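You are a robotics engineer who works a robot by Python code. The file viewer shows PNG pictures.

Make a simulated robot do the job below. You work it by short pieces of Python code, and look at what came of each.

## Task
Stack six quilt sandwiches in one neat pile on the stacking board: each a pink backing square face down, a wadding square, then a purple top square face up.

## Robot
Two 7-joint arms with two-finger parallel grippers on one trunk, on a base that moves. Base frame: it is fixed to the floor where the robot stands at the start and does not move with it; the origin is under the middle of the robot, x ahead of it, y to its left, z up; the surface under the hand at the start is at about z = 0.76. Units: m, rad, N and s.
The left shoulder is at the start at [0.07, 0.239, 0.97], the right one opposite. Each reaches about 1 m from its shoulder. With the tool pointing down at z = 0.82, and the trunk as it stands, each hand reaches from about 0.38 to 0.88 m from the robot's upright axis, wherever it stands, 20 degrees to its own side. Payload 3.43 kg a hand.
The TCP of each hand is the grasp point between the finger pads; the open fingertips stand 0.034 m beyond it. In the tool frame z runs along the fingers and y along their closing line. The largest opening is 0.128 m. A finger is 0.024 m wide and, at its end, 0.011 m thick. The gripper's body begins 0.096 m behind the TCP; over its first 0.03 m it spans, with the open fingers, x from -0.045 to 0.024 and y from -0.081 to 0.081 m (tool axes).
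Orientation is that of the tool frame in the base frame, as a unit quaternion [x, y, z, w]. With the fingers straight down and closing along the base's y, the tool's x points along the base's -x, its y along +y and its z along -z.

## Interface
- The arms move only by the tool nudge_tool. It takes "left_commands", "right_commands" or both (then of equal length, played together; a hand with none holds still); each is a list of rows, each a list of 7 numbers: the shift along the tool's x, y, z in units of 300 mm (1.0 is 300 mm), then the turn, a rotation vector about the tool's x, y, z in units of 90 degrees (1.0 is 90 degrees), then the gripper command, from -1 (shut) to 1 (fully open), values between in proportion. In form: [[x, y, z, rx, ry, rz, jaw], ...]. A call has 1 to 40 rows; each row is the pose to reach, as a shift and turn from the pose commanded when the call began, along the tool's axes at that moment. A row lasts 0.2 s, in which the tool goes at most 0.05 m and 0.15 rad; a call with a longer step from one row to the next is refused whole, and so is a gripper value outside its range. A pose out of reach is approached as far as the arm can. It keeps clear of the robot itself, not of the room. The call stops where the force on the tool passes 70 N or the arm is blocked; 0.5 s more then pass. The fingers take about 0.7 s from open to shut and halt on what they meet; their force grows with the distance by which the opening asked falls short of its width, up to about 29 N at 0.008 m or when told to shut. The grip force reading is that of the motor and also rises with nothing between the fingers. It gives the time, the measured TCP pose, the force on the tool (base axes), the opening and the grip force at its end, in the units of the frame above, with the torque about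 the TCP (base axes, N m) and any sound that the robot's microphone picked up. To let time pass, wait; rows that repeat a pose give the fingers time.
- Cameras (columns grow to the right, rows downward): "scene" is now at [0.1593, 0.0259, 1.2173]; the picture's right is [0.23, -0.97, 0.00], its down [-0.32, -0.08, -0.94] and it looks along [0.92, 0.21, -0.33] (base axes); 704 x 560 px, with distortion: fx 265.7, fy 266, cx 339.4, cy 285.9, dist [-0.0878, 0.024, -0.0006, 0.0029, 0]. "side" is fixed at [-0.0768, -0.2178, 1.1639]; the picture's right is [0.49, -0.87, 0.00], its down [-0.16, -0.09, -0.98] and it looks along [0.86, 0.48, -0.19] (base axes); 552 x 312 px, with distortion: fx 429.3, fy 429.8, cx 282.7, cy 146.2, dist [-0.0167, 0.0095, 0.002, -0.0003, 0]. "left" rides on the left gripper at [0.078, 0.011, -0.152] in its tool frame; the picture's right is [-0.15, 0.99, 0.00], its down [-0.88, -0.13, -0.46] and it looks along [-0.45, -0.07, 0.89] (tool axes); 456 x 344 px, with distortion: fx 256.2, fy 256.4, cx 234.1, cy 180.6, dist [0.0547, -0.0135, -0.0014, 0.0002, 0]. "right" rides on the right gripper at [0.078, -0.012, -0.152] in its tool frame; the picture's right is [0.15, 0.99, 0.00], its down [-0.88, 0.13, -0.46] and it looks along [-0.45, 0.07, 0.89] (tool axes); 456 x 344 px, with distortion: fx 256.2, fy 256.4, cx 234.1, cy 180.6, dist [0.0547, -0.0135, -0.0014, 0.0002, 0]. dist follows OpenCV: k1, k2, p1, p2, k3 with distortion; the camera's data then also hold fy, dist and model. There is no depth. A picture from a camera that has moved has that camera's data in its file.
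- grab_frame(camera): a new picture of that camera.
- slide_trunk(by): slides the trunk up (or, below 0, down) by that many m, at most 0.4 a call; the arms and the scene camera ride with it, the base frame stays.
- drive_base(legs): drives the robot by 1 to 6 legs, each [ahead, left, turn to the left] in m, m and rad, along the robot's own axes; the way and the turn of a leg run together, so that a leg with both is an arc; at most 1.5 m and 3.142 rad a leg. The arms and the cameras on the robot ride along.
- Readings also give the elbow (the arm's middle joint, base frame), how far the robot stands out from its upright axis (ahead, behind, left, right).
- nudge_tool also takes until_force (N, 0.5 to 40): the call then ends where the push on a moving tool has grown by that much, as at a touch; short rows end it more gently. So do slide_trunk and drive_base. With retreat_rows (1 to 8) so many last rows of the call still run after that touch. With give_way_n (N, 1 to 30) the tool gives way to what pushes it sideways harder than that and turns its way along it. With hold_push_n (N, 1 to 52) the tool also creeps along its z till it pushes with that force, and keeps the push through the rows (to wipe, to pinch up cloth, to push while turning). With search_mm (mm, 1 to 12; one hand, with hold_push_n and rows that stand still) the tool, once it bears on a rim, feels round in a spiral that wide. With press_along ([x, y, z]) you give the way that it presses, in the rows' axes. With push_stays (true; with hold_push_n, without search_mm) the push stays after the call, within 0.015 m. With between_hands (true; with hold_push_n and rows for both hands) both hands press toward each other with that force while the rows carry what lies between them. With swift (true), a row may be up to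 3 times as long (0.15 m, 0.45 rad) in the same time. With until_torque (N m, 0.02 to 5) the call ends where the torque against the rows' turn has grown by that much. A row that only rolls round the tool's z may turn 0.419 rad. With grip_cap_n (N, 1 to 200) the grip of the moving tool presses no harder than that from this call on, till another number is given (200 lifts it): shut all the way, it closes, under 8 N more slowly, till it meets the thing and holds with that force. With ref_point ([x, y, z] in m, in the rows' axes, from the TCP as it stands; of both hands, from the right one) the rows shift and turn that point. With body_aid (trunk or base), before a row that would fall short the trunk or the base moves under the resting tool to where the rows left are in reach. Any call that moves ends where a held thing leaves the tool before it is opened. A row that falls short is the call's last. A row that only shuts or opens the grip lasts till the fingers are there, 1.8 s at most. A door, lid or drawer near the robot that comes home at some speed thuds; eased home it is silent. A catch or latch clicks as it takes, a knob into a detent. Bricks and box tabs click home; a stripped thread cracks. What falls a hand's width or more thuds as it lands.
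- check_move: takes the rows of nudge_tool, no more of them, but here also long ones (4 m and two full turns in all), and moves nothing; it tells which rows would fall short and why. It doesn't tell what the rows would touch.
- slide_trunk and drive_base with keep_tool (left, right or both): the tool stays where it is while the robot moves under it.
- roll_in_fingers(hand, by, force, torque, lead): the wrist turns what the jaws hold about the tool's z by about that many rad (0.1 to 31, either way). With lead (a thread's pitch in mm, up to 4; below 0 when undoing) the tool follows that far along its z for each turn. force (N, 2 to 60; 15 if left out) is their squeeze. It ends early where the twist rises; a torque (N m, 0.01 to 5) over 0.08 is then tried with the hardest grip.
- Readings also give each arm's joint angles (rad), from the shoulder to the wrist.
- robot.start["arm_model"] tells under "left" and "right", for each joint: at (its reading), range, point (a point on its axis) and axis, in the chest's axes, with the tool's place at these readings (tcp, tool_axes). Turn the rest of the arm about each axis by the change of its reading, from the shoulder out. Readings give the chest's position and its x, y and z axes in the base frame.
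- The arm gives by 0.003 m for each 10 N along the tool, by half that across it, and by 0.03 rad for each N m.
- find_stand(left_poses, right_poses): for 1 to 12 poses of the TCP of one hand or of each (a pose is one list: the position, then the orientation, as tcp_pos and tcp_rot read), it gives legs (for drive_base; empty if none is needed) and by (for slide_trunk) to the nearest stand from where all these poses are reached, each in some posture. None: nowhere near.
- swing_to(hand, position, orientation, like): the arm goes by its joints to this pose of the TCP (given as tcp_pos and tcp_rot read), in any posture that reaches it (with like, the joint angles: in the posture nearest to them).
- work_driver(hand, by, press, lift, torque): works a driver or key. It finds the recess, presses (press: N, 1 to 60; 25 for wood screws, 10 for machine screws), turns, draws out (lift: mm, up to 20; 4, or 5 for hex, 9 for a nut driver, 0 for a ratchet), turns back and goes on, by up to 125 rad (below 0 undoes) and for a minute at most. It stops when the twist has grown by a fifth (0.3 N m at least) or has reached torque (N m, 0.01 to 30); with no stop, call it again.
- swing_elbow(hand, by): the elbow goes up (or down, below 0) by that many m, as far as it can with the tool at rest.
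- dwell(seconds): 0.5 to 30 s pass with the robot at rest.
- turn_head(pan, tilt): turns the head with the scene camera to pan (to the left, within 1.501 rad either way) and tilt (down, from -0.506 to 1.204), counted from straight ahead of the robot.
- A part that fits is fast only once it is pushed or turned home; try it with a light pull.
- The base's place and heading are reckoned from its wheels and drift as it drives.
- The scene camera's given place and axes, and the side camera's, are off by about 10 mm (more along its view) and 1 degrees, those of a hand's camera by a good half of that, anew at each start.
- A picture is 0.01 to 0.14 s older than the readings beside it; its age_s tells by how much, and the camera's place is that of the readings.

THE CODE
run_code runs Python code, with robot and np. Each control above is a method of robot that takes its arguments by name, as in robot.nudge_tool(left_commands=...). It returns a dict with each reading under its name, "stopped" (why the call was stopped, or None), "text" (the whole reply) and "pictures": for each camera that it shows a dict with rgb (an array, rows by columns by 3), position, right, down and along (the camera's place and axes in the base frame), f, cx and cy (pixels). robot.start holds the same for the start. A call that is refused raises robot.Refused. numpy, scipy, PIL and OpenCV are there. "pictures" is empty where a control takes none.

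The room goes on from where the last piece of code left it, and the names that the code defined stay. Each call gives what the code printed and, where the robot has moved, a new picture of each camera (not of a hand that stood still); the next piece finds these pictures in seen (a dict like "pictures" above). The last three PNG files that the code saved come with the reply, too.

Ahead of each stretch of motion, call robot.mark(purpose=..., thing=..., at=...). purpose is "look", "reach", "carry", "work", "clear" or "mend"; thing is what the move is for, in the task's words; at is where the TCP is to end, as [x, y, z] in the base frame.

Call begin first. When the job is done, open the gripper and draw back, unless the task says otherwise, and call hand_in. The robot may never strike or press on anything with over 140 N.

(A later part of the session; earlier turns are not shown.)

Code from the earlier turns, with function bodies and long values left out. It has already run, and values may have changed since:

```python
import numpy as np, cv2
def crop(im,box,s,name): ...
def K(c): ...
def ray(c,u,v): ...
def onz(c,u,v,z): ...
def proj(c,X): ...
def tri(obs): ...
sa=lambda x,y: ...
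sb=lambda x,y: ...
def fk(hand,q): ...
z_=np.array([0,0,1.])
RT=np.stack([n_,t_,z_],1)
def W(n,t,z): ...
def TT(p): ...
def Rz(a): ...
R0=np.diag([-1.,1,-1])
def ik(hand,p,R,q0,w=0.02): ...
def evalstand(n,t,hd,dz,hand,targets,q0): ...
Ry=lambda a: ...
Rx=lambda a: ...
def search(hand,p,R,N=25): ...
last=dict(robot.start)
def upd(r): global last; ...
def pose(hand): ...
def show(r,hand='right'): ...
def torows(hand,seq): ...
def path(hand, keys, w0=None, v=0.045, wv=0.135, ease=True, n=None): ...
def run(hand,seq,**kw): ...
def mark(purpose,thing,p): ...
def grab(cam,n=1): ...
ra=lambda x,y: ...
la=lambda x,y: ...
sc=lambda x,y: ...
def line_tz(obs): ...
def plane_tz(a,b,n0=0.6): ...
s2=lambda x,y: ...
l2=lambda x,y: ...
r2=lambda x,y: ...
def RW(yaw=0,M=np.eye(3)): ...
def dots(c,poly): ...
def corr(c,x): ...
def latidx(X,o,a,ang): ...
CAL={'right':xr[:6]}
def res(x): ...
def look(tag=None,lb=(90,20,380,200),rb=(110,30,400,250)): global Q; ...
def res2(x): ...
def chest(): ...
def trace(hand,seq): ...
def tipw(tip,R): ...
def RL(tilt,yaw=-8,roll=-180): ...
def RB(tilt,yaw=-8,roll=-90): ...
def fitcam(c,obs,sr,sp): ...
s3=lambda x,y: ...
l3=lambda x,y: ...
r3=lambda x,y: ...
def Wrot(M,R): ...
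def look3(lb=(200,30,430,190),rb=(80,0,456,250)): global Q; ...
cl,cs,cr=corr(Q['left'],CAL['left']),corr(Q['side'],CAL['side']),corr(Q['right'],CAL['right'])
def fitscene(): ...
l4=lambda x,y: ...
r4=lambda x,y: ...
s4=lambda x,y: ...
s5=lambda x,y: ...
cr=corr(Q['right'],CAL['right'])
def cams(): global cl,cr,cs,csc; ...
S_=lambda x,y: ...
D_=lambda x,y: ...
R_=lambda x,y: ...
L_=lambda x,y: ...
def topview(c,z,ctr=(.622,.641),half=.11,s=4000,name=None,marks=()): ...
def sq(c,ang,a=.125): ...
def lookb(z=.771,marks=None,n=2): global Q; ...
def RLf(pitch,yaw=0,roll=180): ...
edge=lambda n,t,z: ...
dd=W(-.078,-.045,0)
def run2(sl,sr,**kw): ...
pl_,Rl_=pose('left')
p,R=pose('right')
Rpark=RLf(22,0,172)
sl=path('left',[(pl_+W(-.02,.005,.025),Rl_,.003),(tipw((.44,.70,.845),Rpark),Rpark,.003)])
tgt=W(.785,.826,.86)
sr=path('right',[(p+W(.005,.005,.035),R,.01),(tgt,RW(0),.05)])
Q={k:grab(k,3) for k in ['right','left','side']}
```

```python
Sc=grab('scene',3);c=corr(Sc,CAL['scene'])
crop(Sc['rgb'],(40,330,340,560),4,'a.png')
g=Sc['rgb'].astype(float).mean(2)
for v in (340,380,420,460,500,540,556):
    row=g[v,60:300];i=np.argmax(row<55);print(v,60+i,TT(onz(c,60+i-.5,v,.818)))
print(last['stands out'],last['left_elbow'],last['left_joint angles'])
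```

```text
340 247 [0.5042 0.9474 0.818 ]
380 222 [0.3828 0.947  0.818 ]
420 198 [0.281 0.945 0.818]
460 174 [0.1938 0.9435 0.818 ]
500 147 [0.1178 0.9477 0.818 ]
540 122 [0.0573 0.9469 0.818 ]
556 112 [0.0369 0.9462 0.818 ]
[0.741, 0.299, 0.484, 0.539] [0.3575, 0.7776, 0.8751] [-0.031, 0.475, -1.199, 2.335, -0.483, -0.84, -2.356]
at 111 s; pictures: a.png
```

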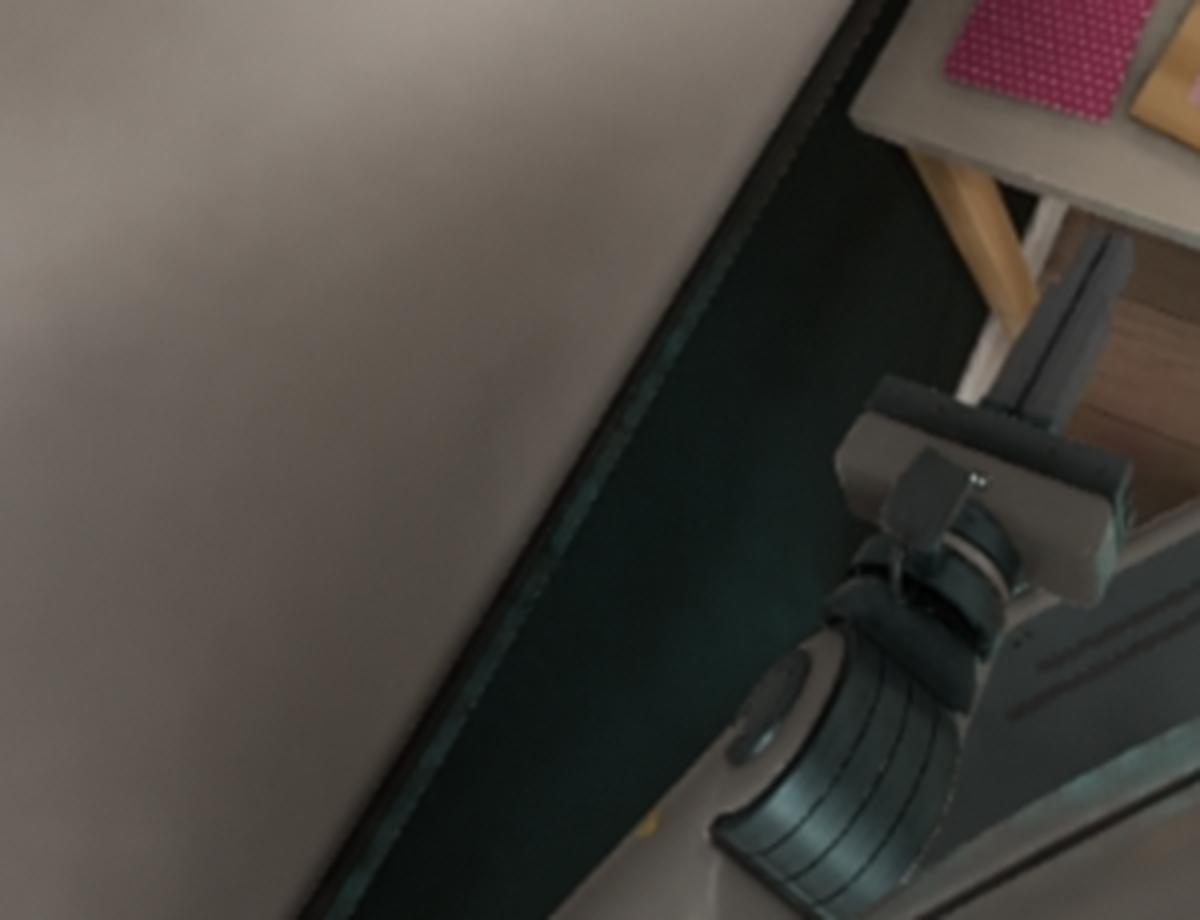

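```python
tgt=W(.783,.830,.813)
mark('reach','wadding square',tgt)
r=run('right',path('right',[(tgt,RW(0),.05)],v=.02))
p,R=pose('right')
mark('work','wadding square',p)
r=run('right',[(p,R,w) for w in (.05,0,0,0,0)],hold_push_n=3)
def lookw(lb=(90,0,400,170),rb=(110,20,380,240)):
    global Q
    Q={k:grab(k,2) for k in ['right','left','side']};cams()
    crop(Q['left']['rgb'],lb,4,'a.png');crop(Q['right']['rgb'],rb,4,'b.png');crop(Q['side']['rgb'],(270,150,420,250),7,'c.png')
lookw()
```

```text
right t=112.6 ntz [0.7812 0.8305 0.8114] rot [ 0.1  0.  -0. ] F [ 0.  -0.4 -0.8] w 0.0504 gf 0.0 elb [0.76 0.52 1.18] q [ 1.34  0.57 -1.79  1.33 -1.69  1.19 -1.54] stop None
right t=118.5 ntz [0.7817 0.8307 0.8088] rot [-0.1  0.2 -0. ] F [0.7 0.1 3.2] w 0.0045 gf 7.5 elb [0.75 0.52 1.18] q [ 1.34  0.56 -1.79  1.32 -1.68  1.19 -1.55] stop None
at 119 s; pictures: scene, right, side, a.png, b.png, c.png
```

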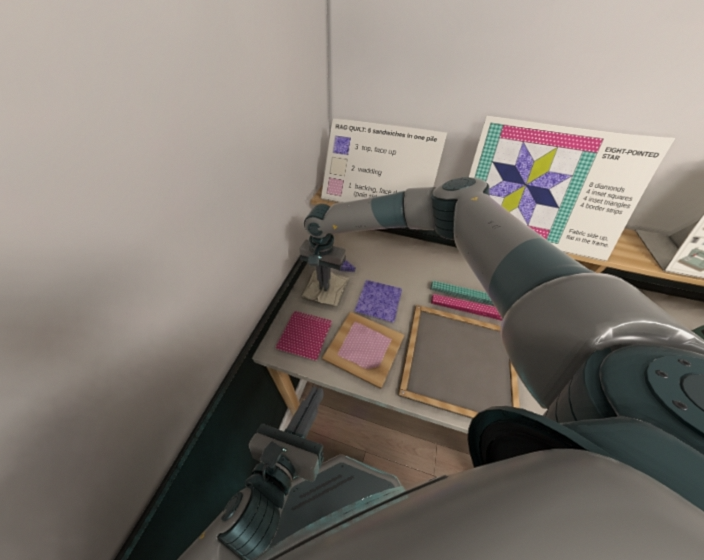

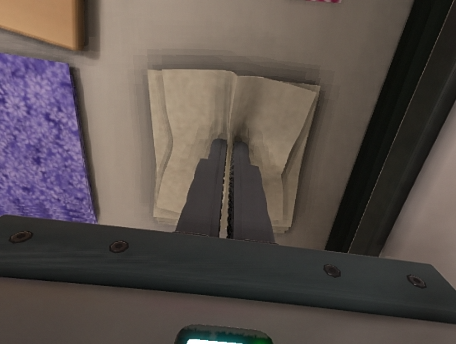

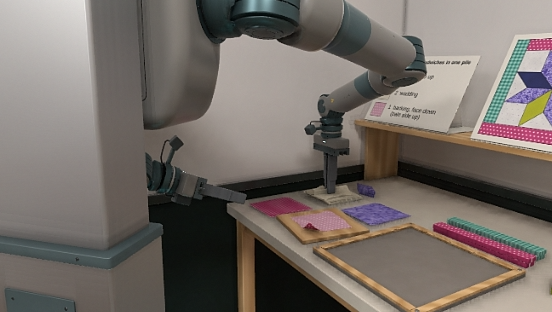

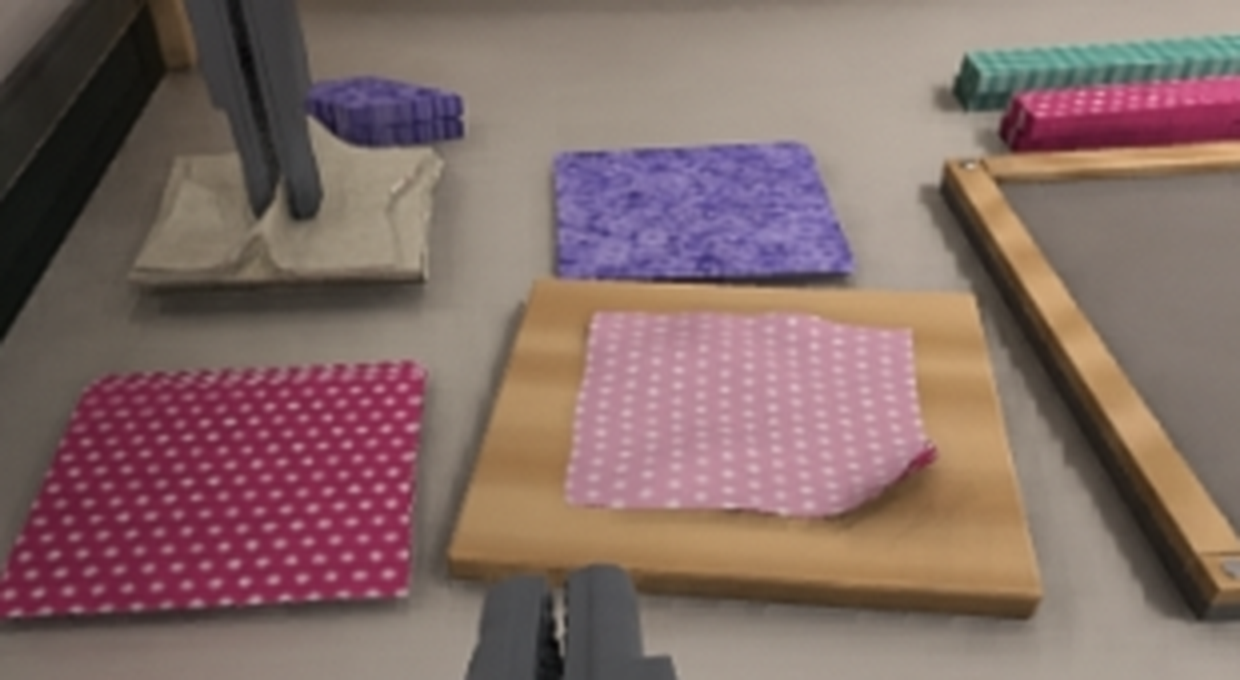

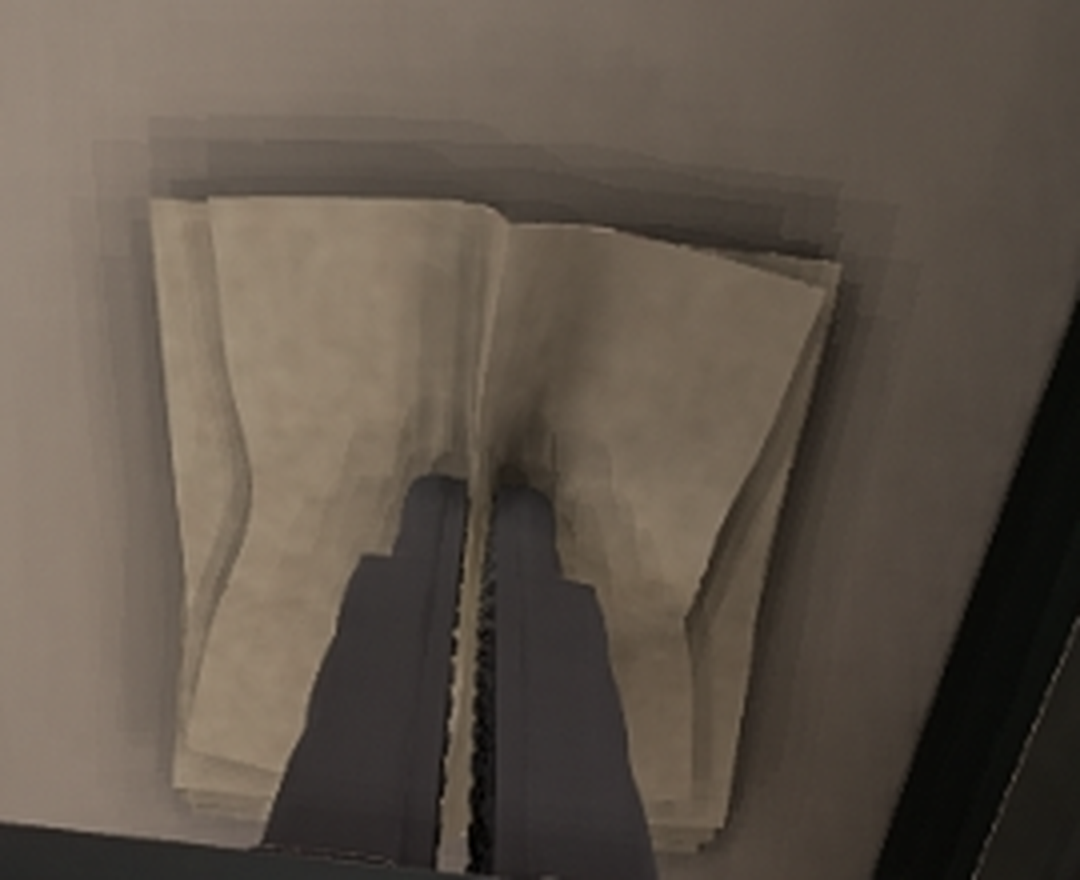

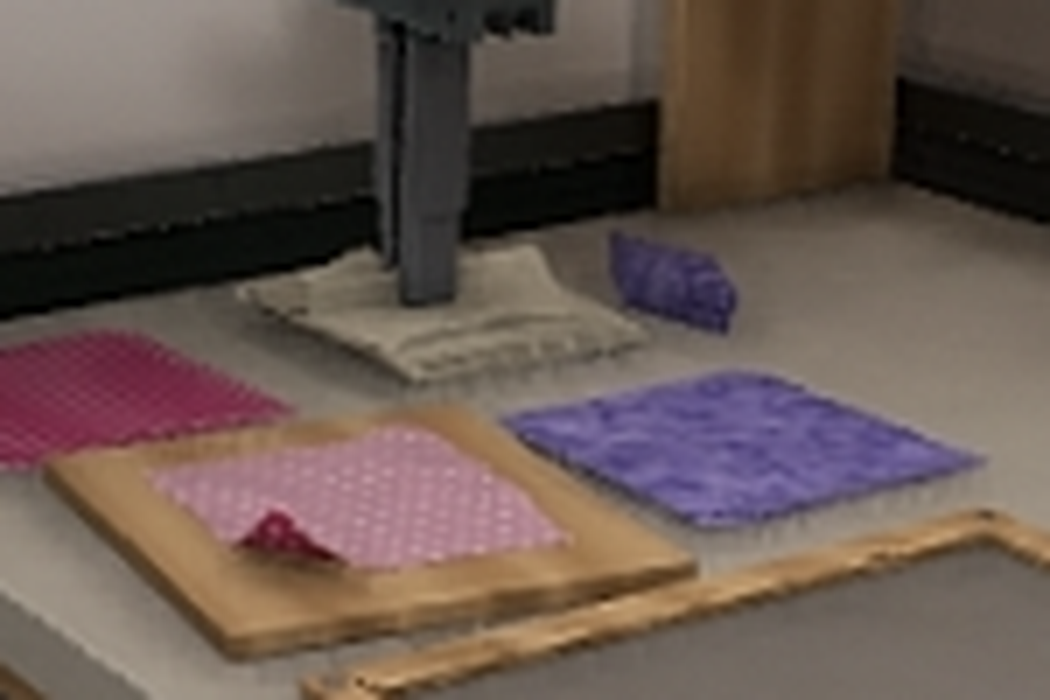

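```python
p,R=pose('right')
mark('carry','wadding square',W(.623,.643,.81))
r=run('right',path('right',[(p+W(-.003,-.003,.06),RW(0),0)],w0=0,v=.025))
lookw()
```

```text
right t=119.9 ntz [0.7797 0.8286 0.8691] rot [ 0.1 -0.3  0.1] F [0.1 0.2 0.8] w 0.0045 gf 7.3 elb [0.76 0.5  1.21] q [ 1.42  0.61 -1.77  1.43 -1.66  1.27 -1.5 ] stop None
at 120 s; pictures: scene, right, side, a.png, b.png, c.png
```

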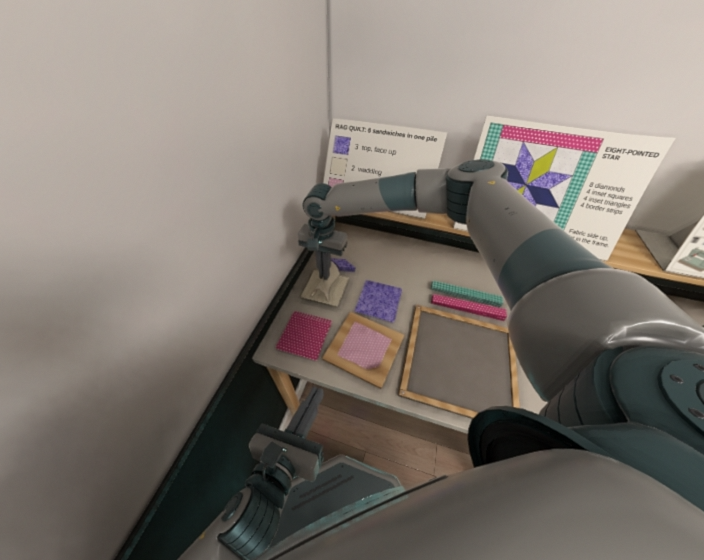

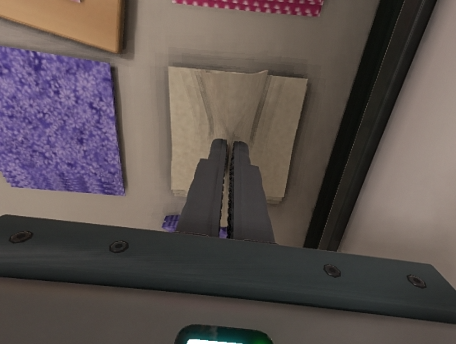

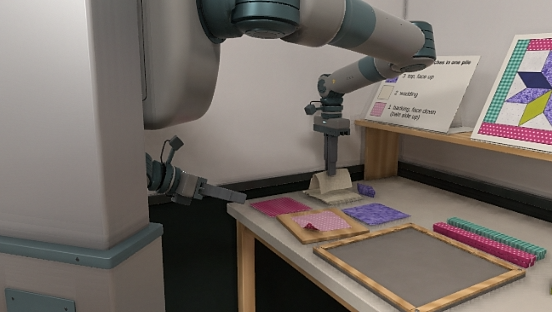

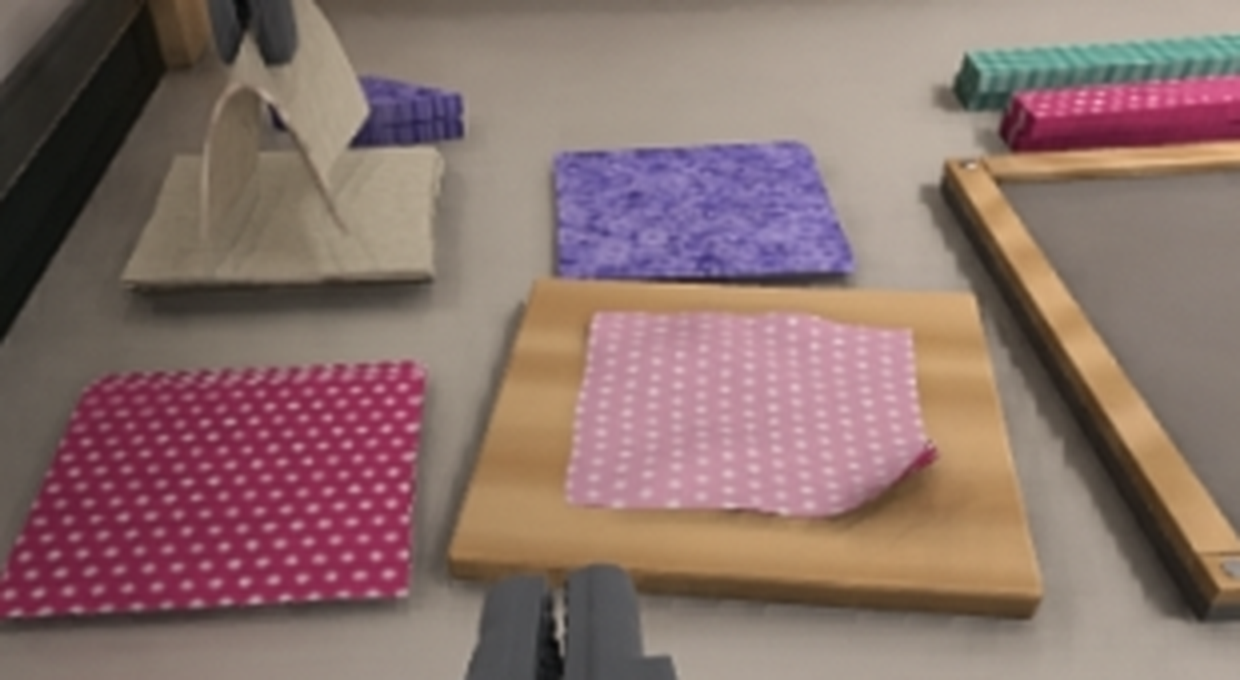

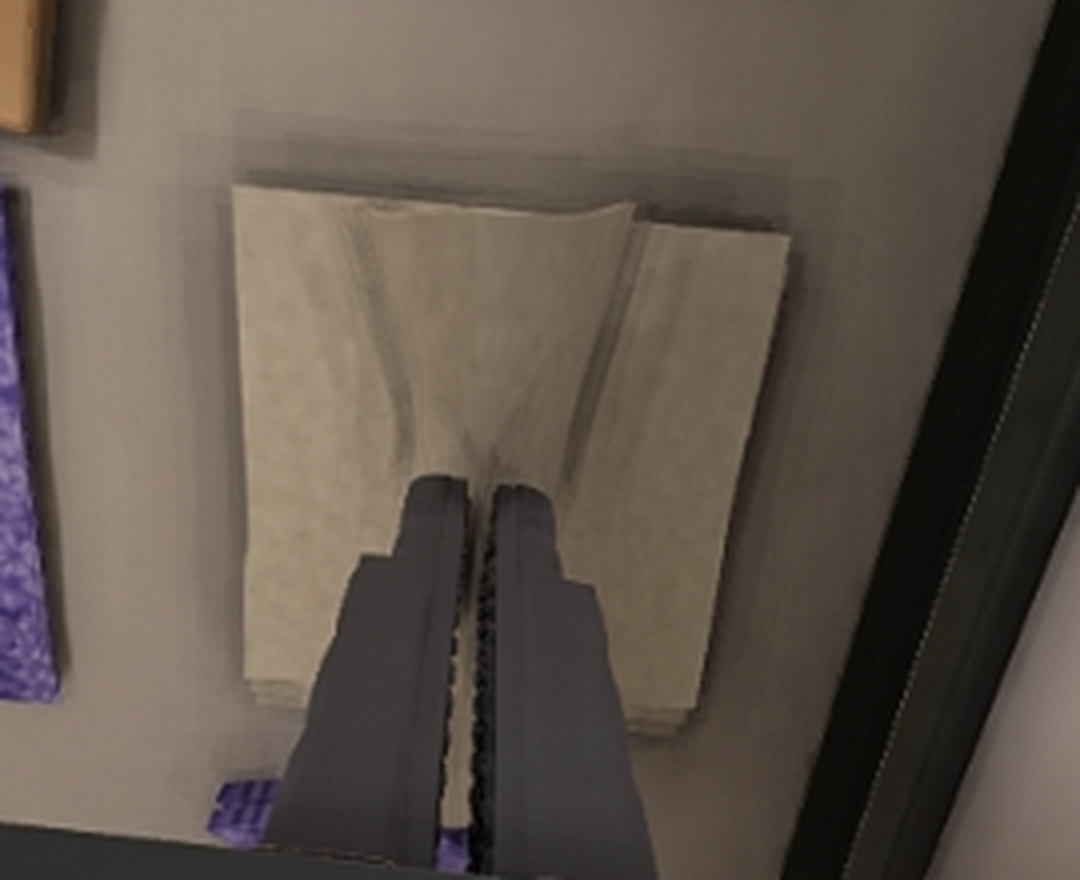

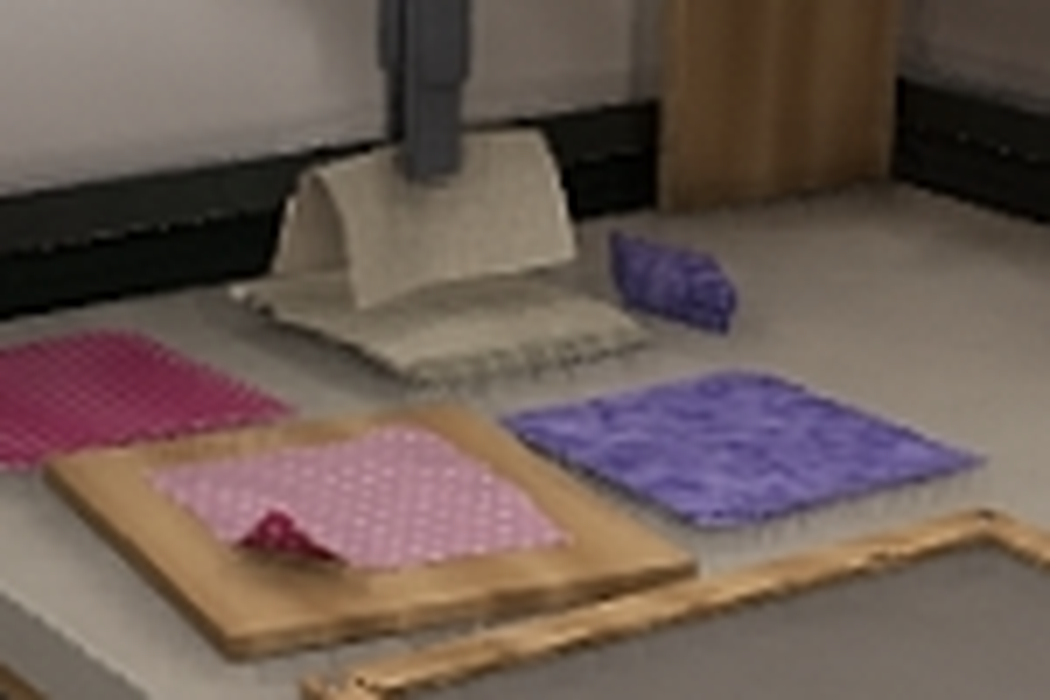

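```python
Q={k:grab(k,4) for k in ['right','left','side','scene']};cams()
L_=lambda x,y:(cl,90+x/4-.5,y/4-.5);R_=lambda x,y:(cr,110+x/4-.5,20+y/4-.5);D_=lambda x,y:(cs,270+x/7-.5,150+y/7-.5)
p,R=pose('right');tip=TT(p+.034*R[:,2])
for nm,o in dict(NL=[L_(205,250),R_(632,203),D_(272,275)],NR=[L_(345,230),R_(370,210),D_(360,308)],FR=[L_(367,115),D_(578,260)],ridgeN=[L_(250,88),D_(320,172)],).items():
    X,e=tri(o);print(nm,TT(X)-tip,e)
crop(Q['left']['rgb'],(115,0,215,80),11,'a.png')
```

```text
NL [-0.0617  0.02   -0.0463] [0.0036, 0.0023, 0.0021]
NR [-0.0525 -0.0346 -0.0464] [0.0038, 0.0029, 0.0017]
FR [ 0.0601 -0.0356 -0.0438] [0.0004, 0.0004]
ridgeN [-0.0621 -0.0165  0.0089] [0.0004, 0.0004]
at 120 s; pictures: a.png
```

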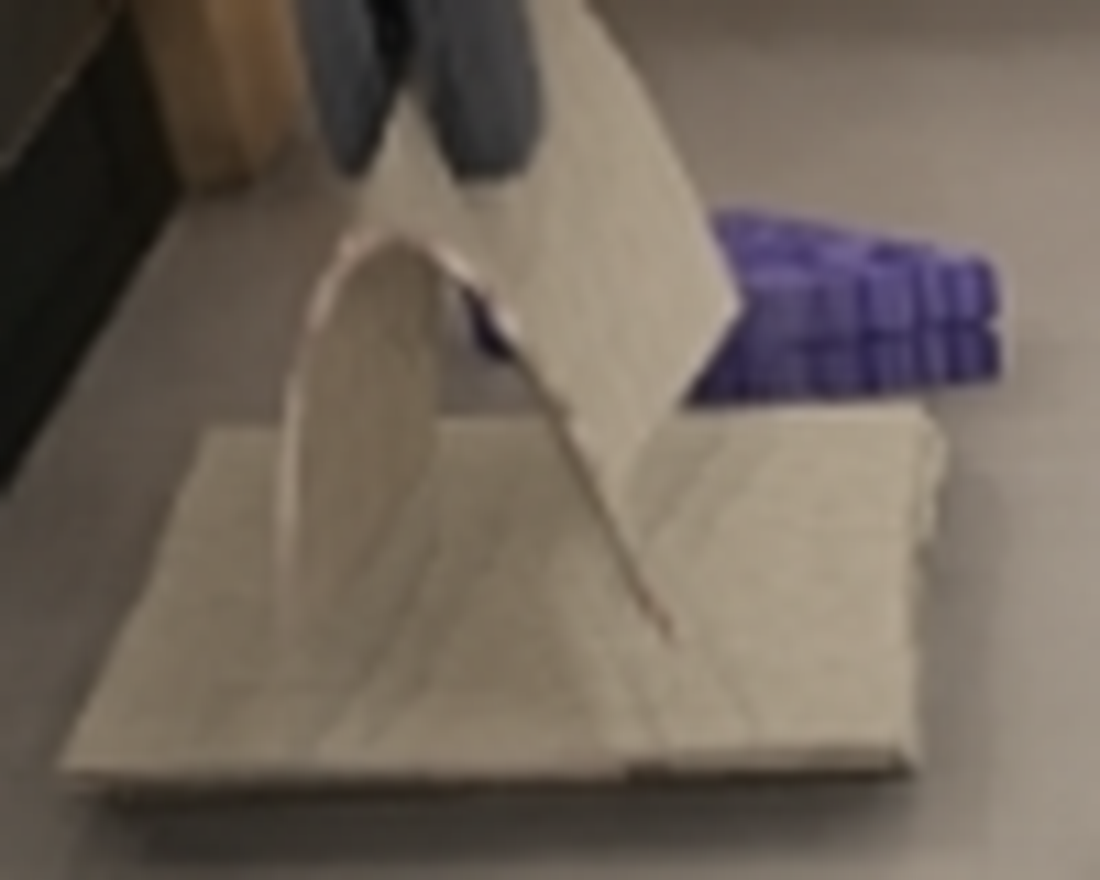

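```python
CB=np.array([.622,.642,0]);YB=-8.5
nb=Rz(YB)@np.array([1.,0,0]);tb=Rz(YB)@np.array([0,1.,0])
def RTl(tilt,yaw=YB): return RT@Rz(yaw)@Rx(-tilt)@R0
zs=.773
def kk(dt,h,tilt,dn=0,w=0): return (tipw(CB+tb*dt+nb*dn+[0,0,zs+h],RTl(tilt)),RTl(tilt),w)
keys=[(W(.72,.78,.885),RTl(10,-4),0),kk(.058,.066,28),kk(.046,.049,28),kk(.02,.04,28),kk(.008,.028,28)]
seq=path('right',keys,w0=0,v=.035);trace('right',seq)
r=run('right',seq)
lookw(lb=(190,20,390,160))
```

```text
0 0.0 [ 1.43  0.61 -1.78  1.47 -1.66  1.31 -1.45] elb [0.77 0.5  1.21] wr [0.76 0.83 1.11]
3 0.0 [ 1.46  0.59 -1.84  1.66 -1.59  1.5  -1.17] elb [0.77 0.51 1.22] wr [0.69 0.82 1.11]
6 0.0 [ 1.4   0.55 -1.91  1.73 -1.52  1.59 -1.  ] elb [0.76 0.52 1.2 ] wr [0.65 0.81 1.06]
8 0.0 [ 1.36  0.61 -1.94  1.81 -1.58  1.55 -0.97] elb [0.77 0.5  1.19] wr [0.64 0.78 1.04]
right t=122.8 ntz [0.6232 0.6641 0.8293] rot [-28.    2.3  -8.4] F [-0.2  0.3 -0.1] w 0.0045 gf 6.7 elb [0.76 0.49 1.18] q [ 1.35  0.62 -1.92  1.82 -1.59  1.56 -0.97] stop None
at 123 s; pictures: scene, right, side, a.png, b.png, c.png
```

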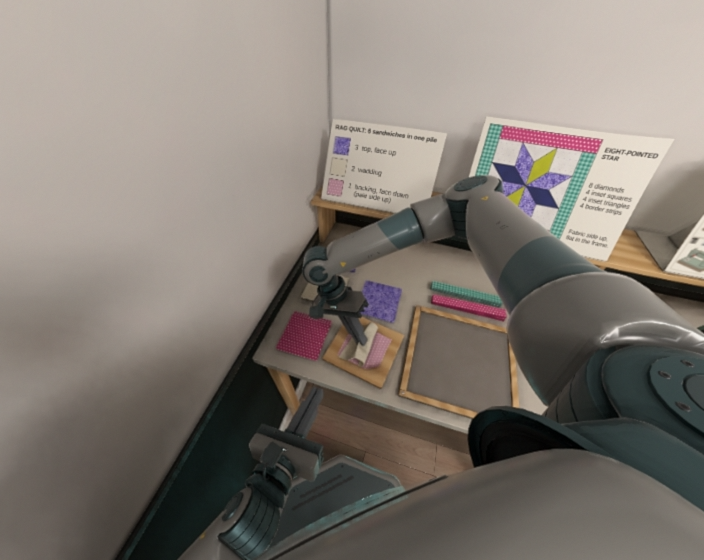

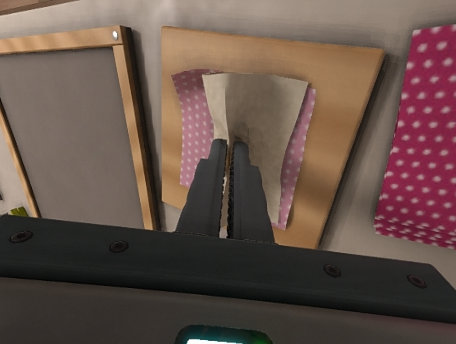

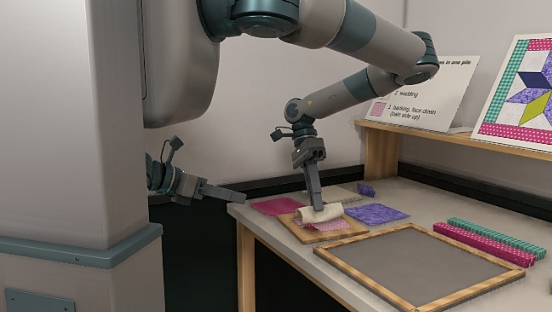

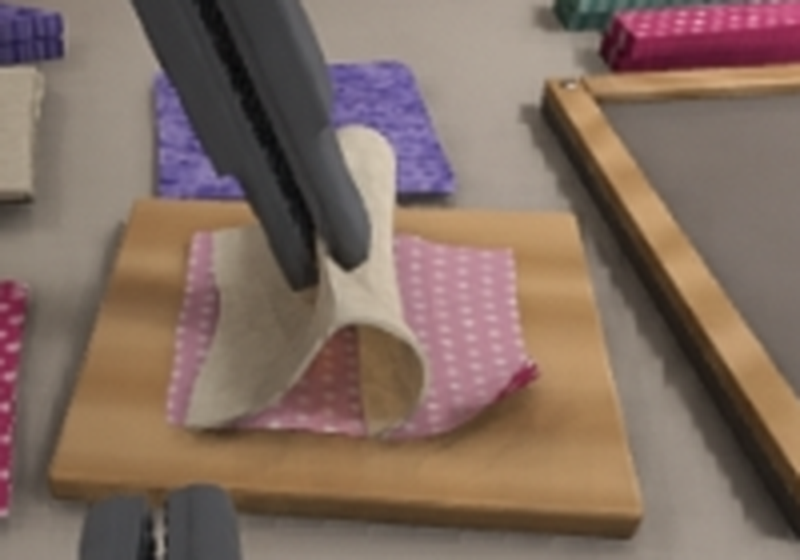

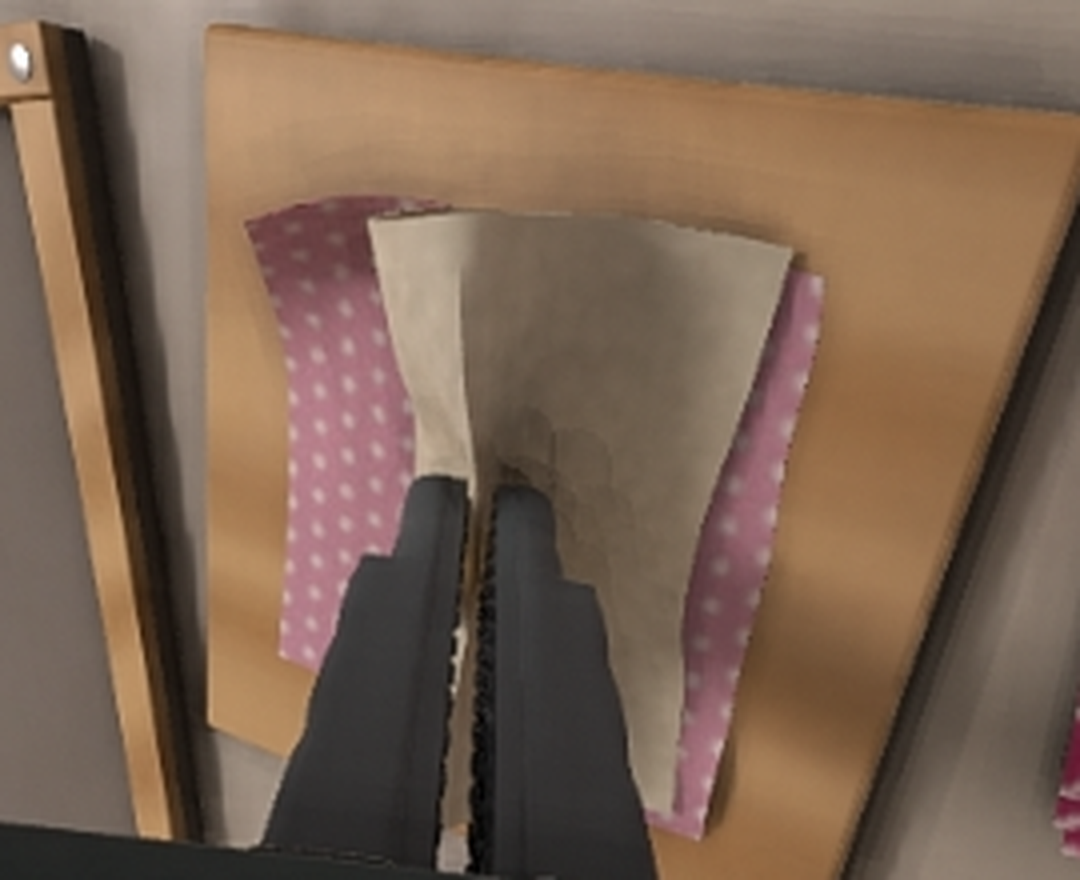

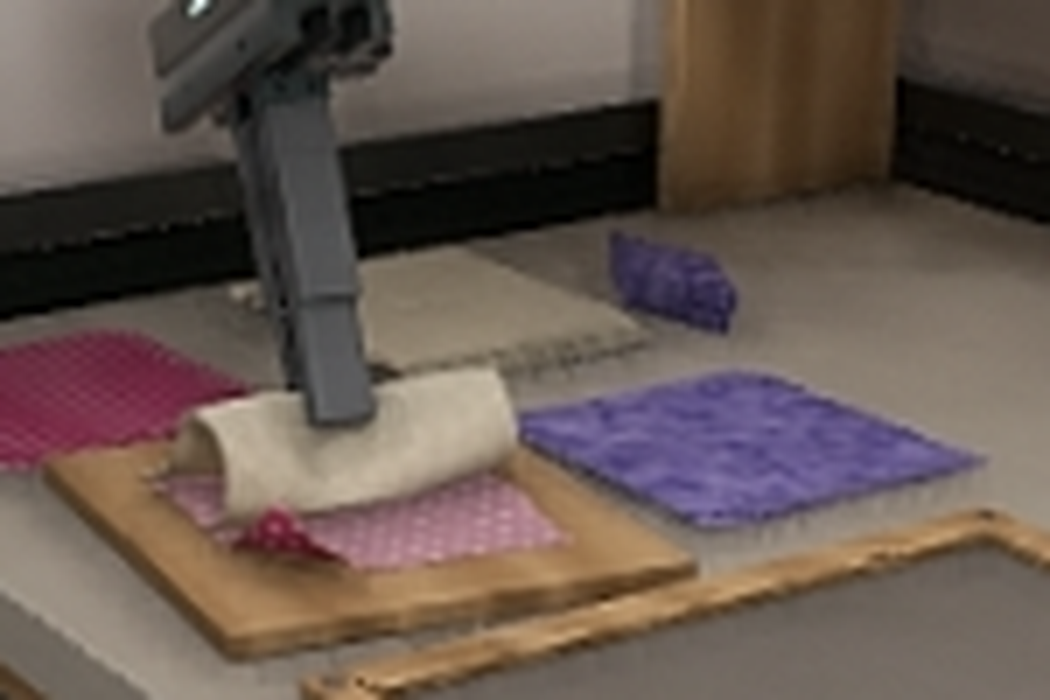

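```python
keys=[kk(.02,.022,15),kk(.052,.017,0)]
mark('mend','wadding square',keys[-1][0])
r=run('right',path('right',keys,w0=0,v=.015))
lookw(lb=(170,20,370,160))
```

```text
right t=124.3 ntz [0.6308 0.6946 0.8262] rot [ 0.1  0.1 -8.6] F [ 0.2 -0.5 -0.7] w 0.0044 gf 7.2 elb [0.77 0.41 1.19] q [ 1.33  0.81 -1.88  2.07 -1.97  1.24 -0.85] stop None
at 124 s; pictures: scene, right, side, a.png, b.png, c.png
```

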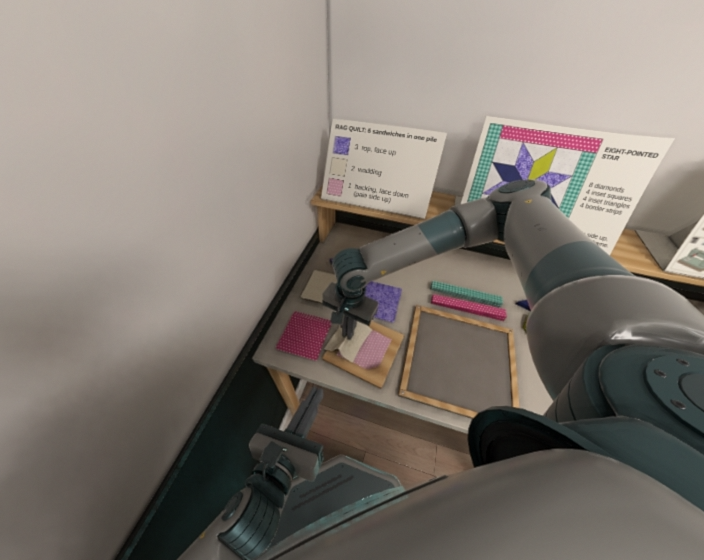

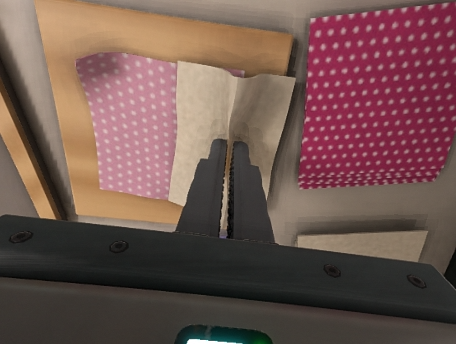

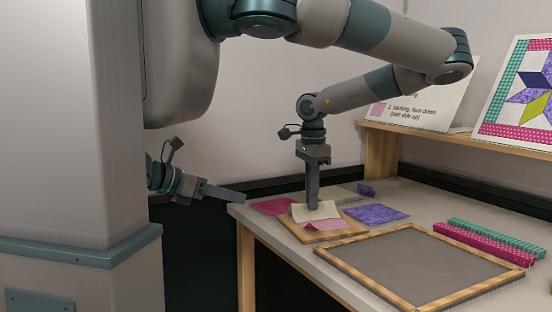

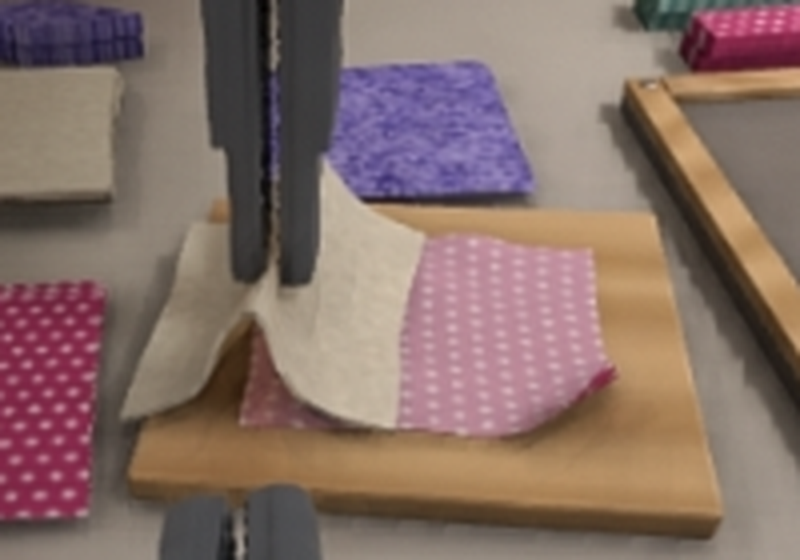

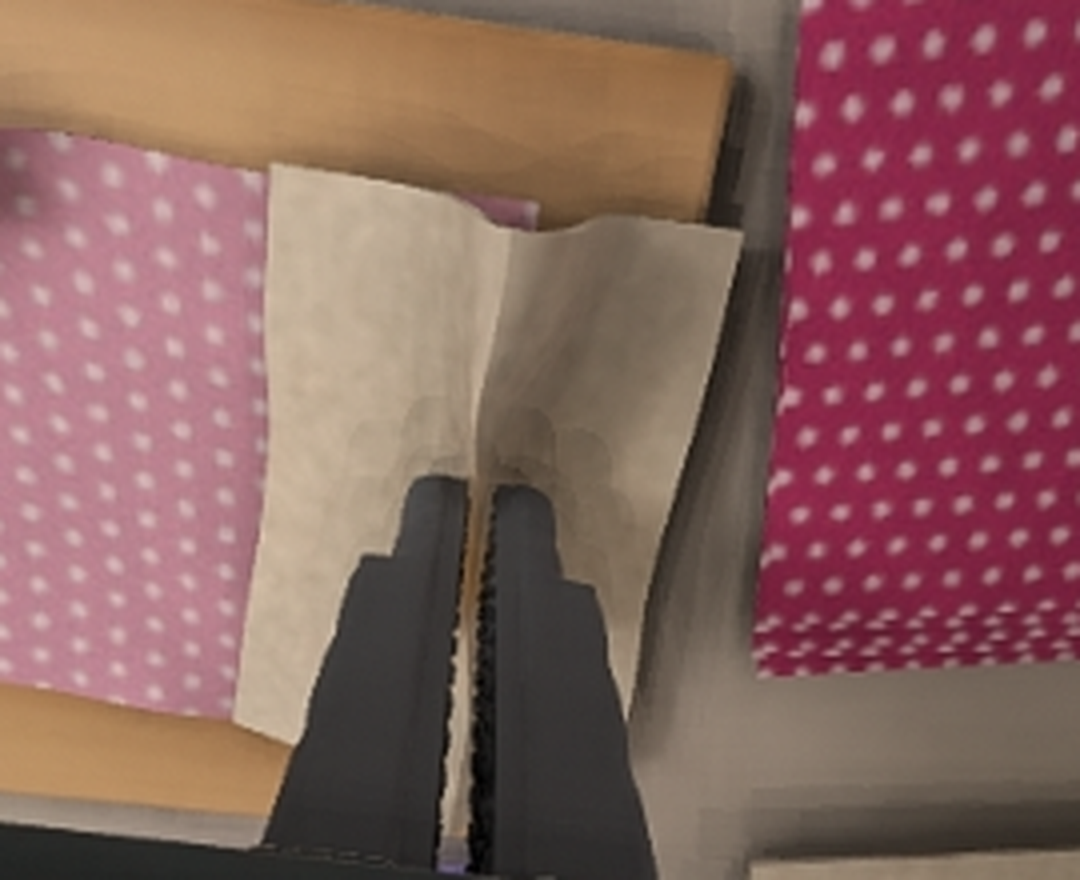

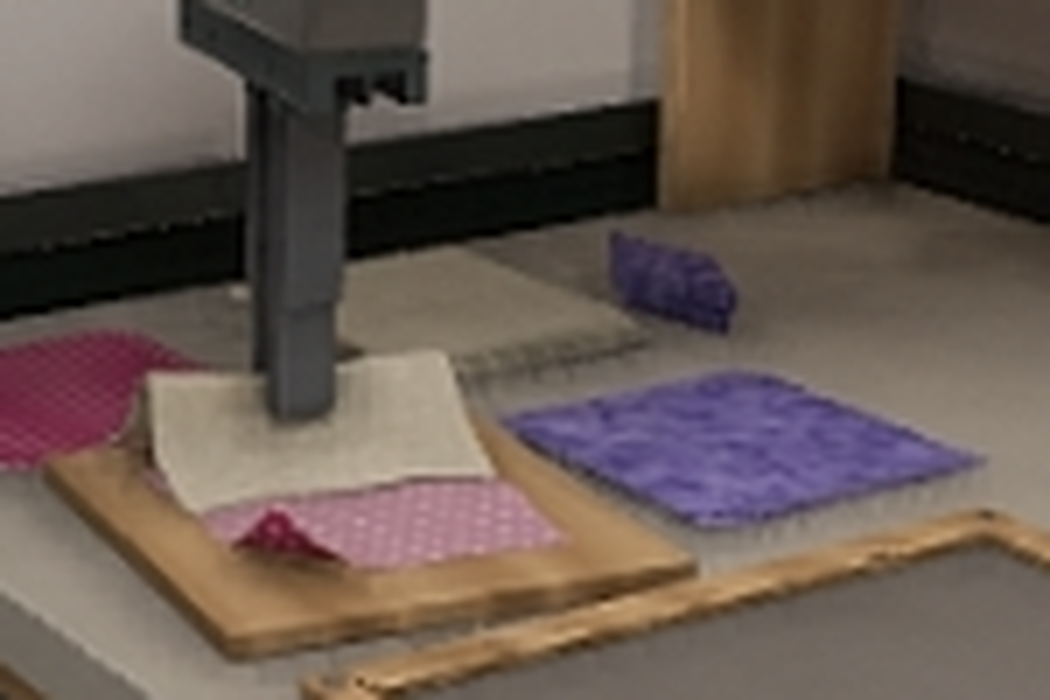

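```python
keys=[kk(.035,.011,0),kk(0,.006,0)]
mark('carry','wadding square',keys[-1][0])
r=run('right',path('right',keys,w0=0,v=.015))
lookw(lb=(190,20,390,160));topview(cr,.774,name='b.png',marks=[sq(CB,YB)]);
```

```text
right t=125.8 ntz [0.6238 0.6429 0.8128] rot [ 0.1 -0.2 -8.2] F [-0.6  0.1 -0.1] w 0.0044 gf 7.4 elb [0.77 0.37 1.18] q [ 1.28  0.91 -1.91  2.16 -2.07  1.22 -0.83] stop None
at 126 s; pictures: scene, right, side, a.png, c.png, b.png
```

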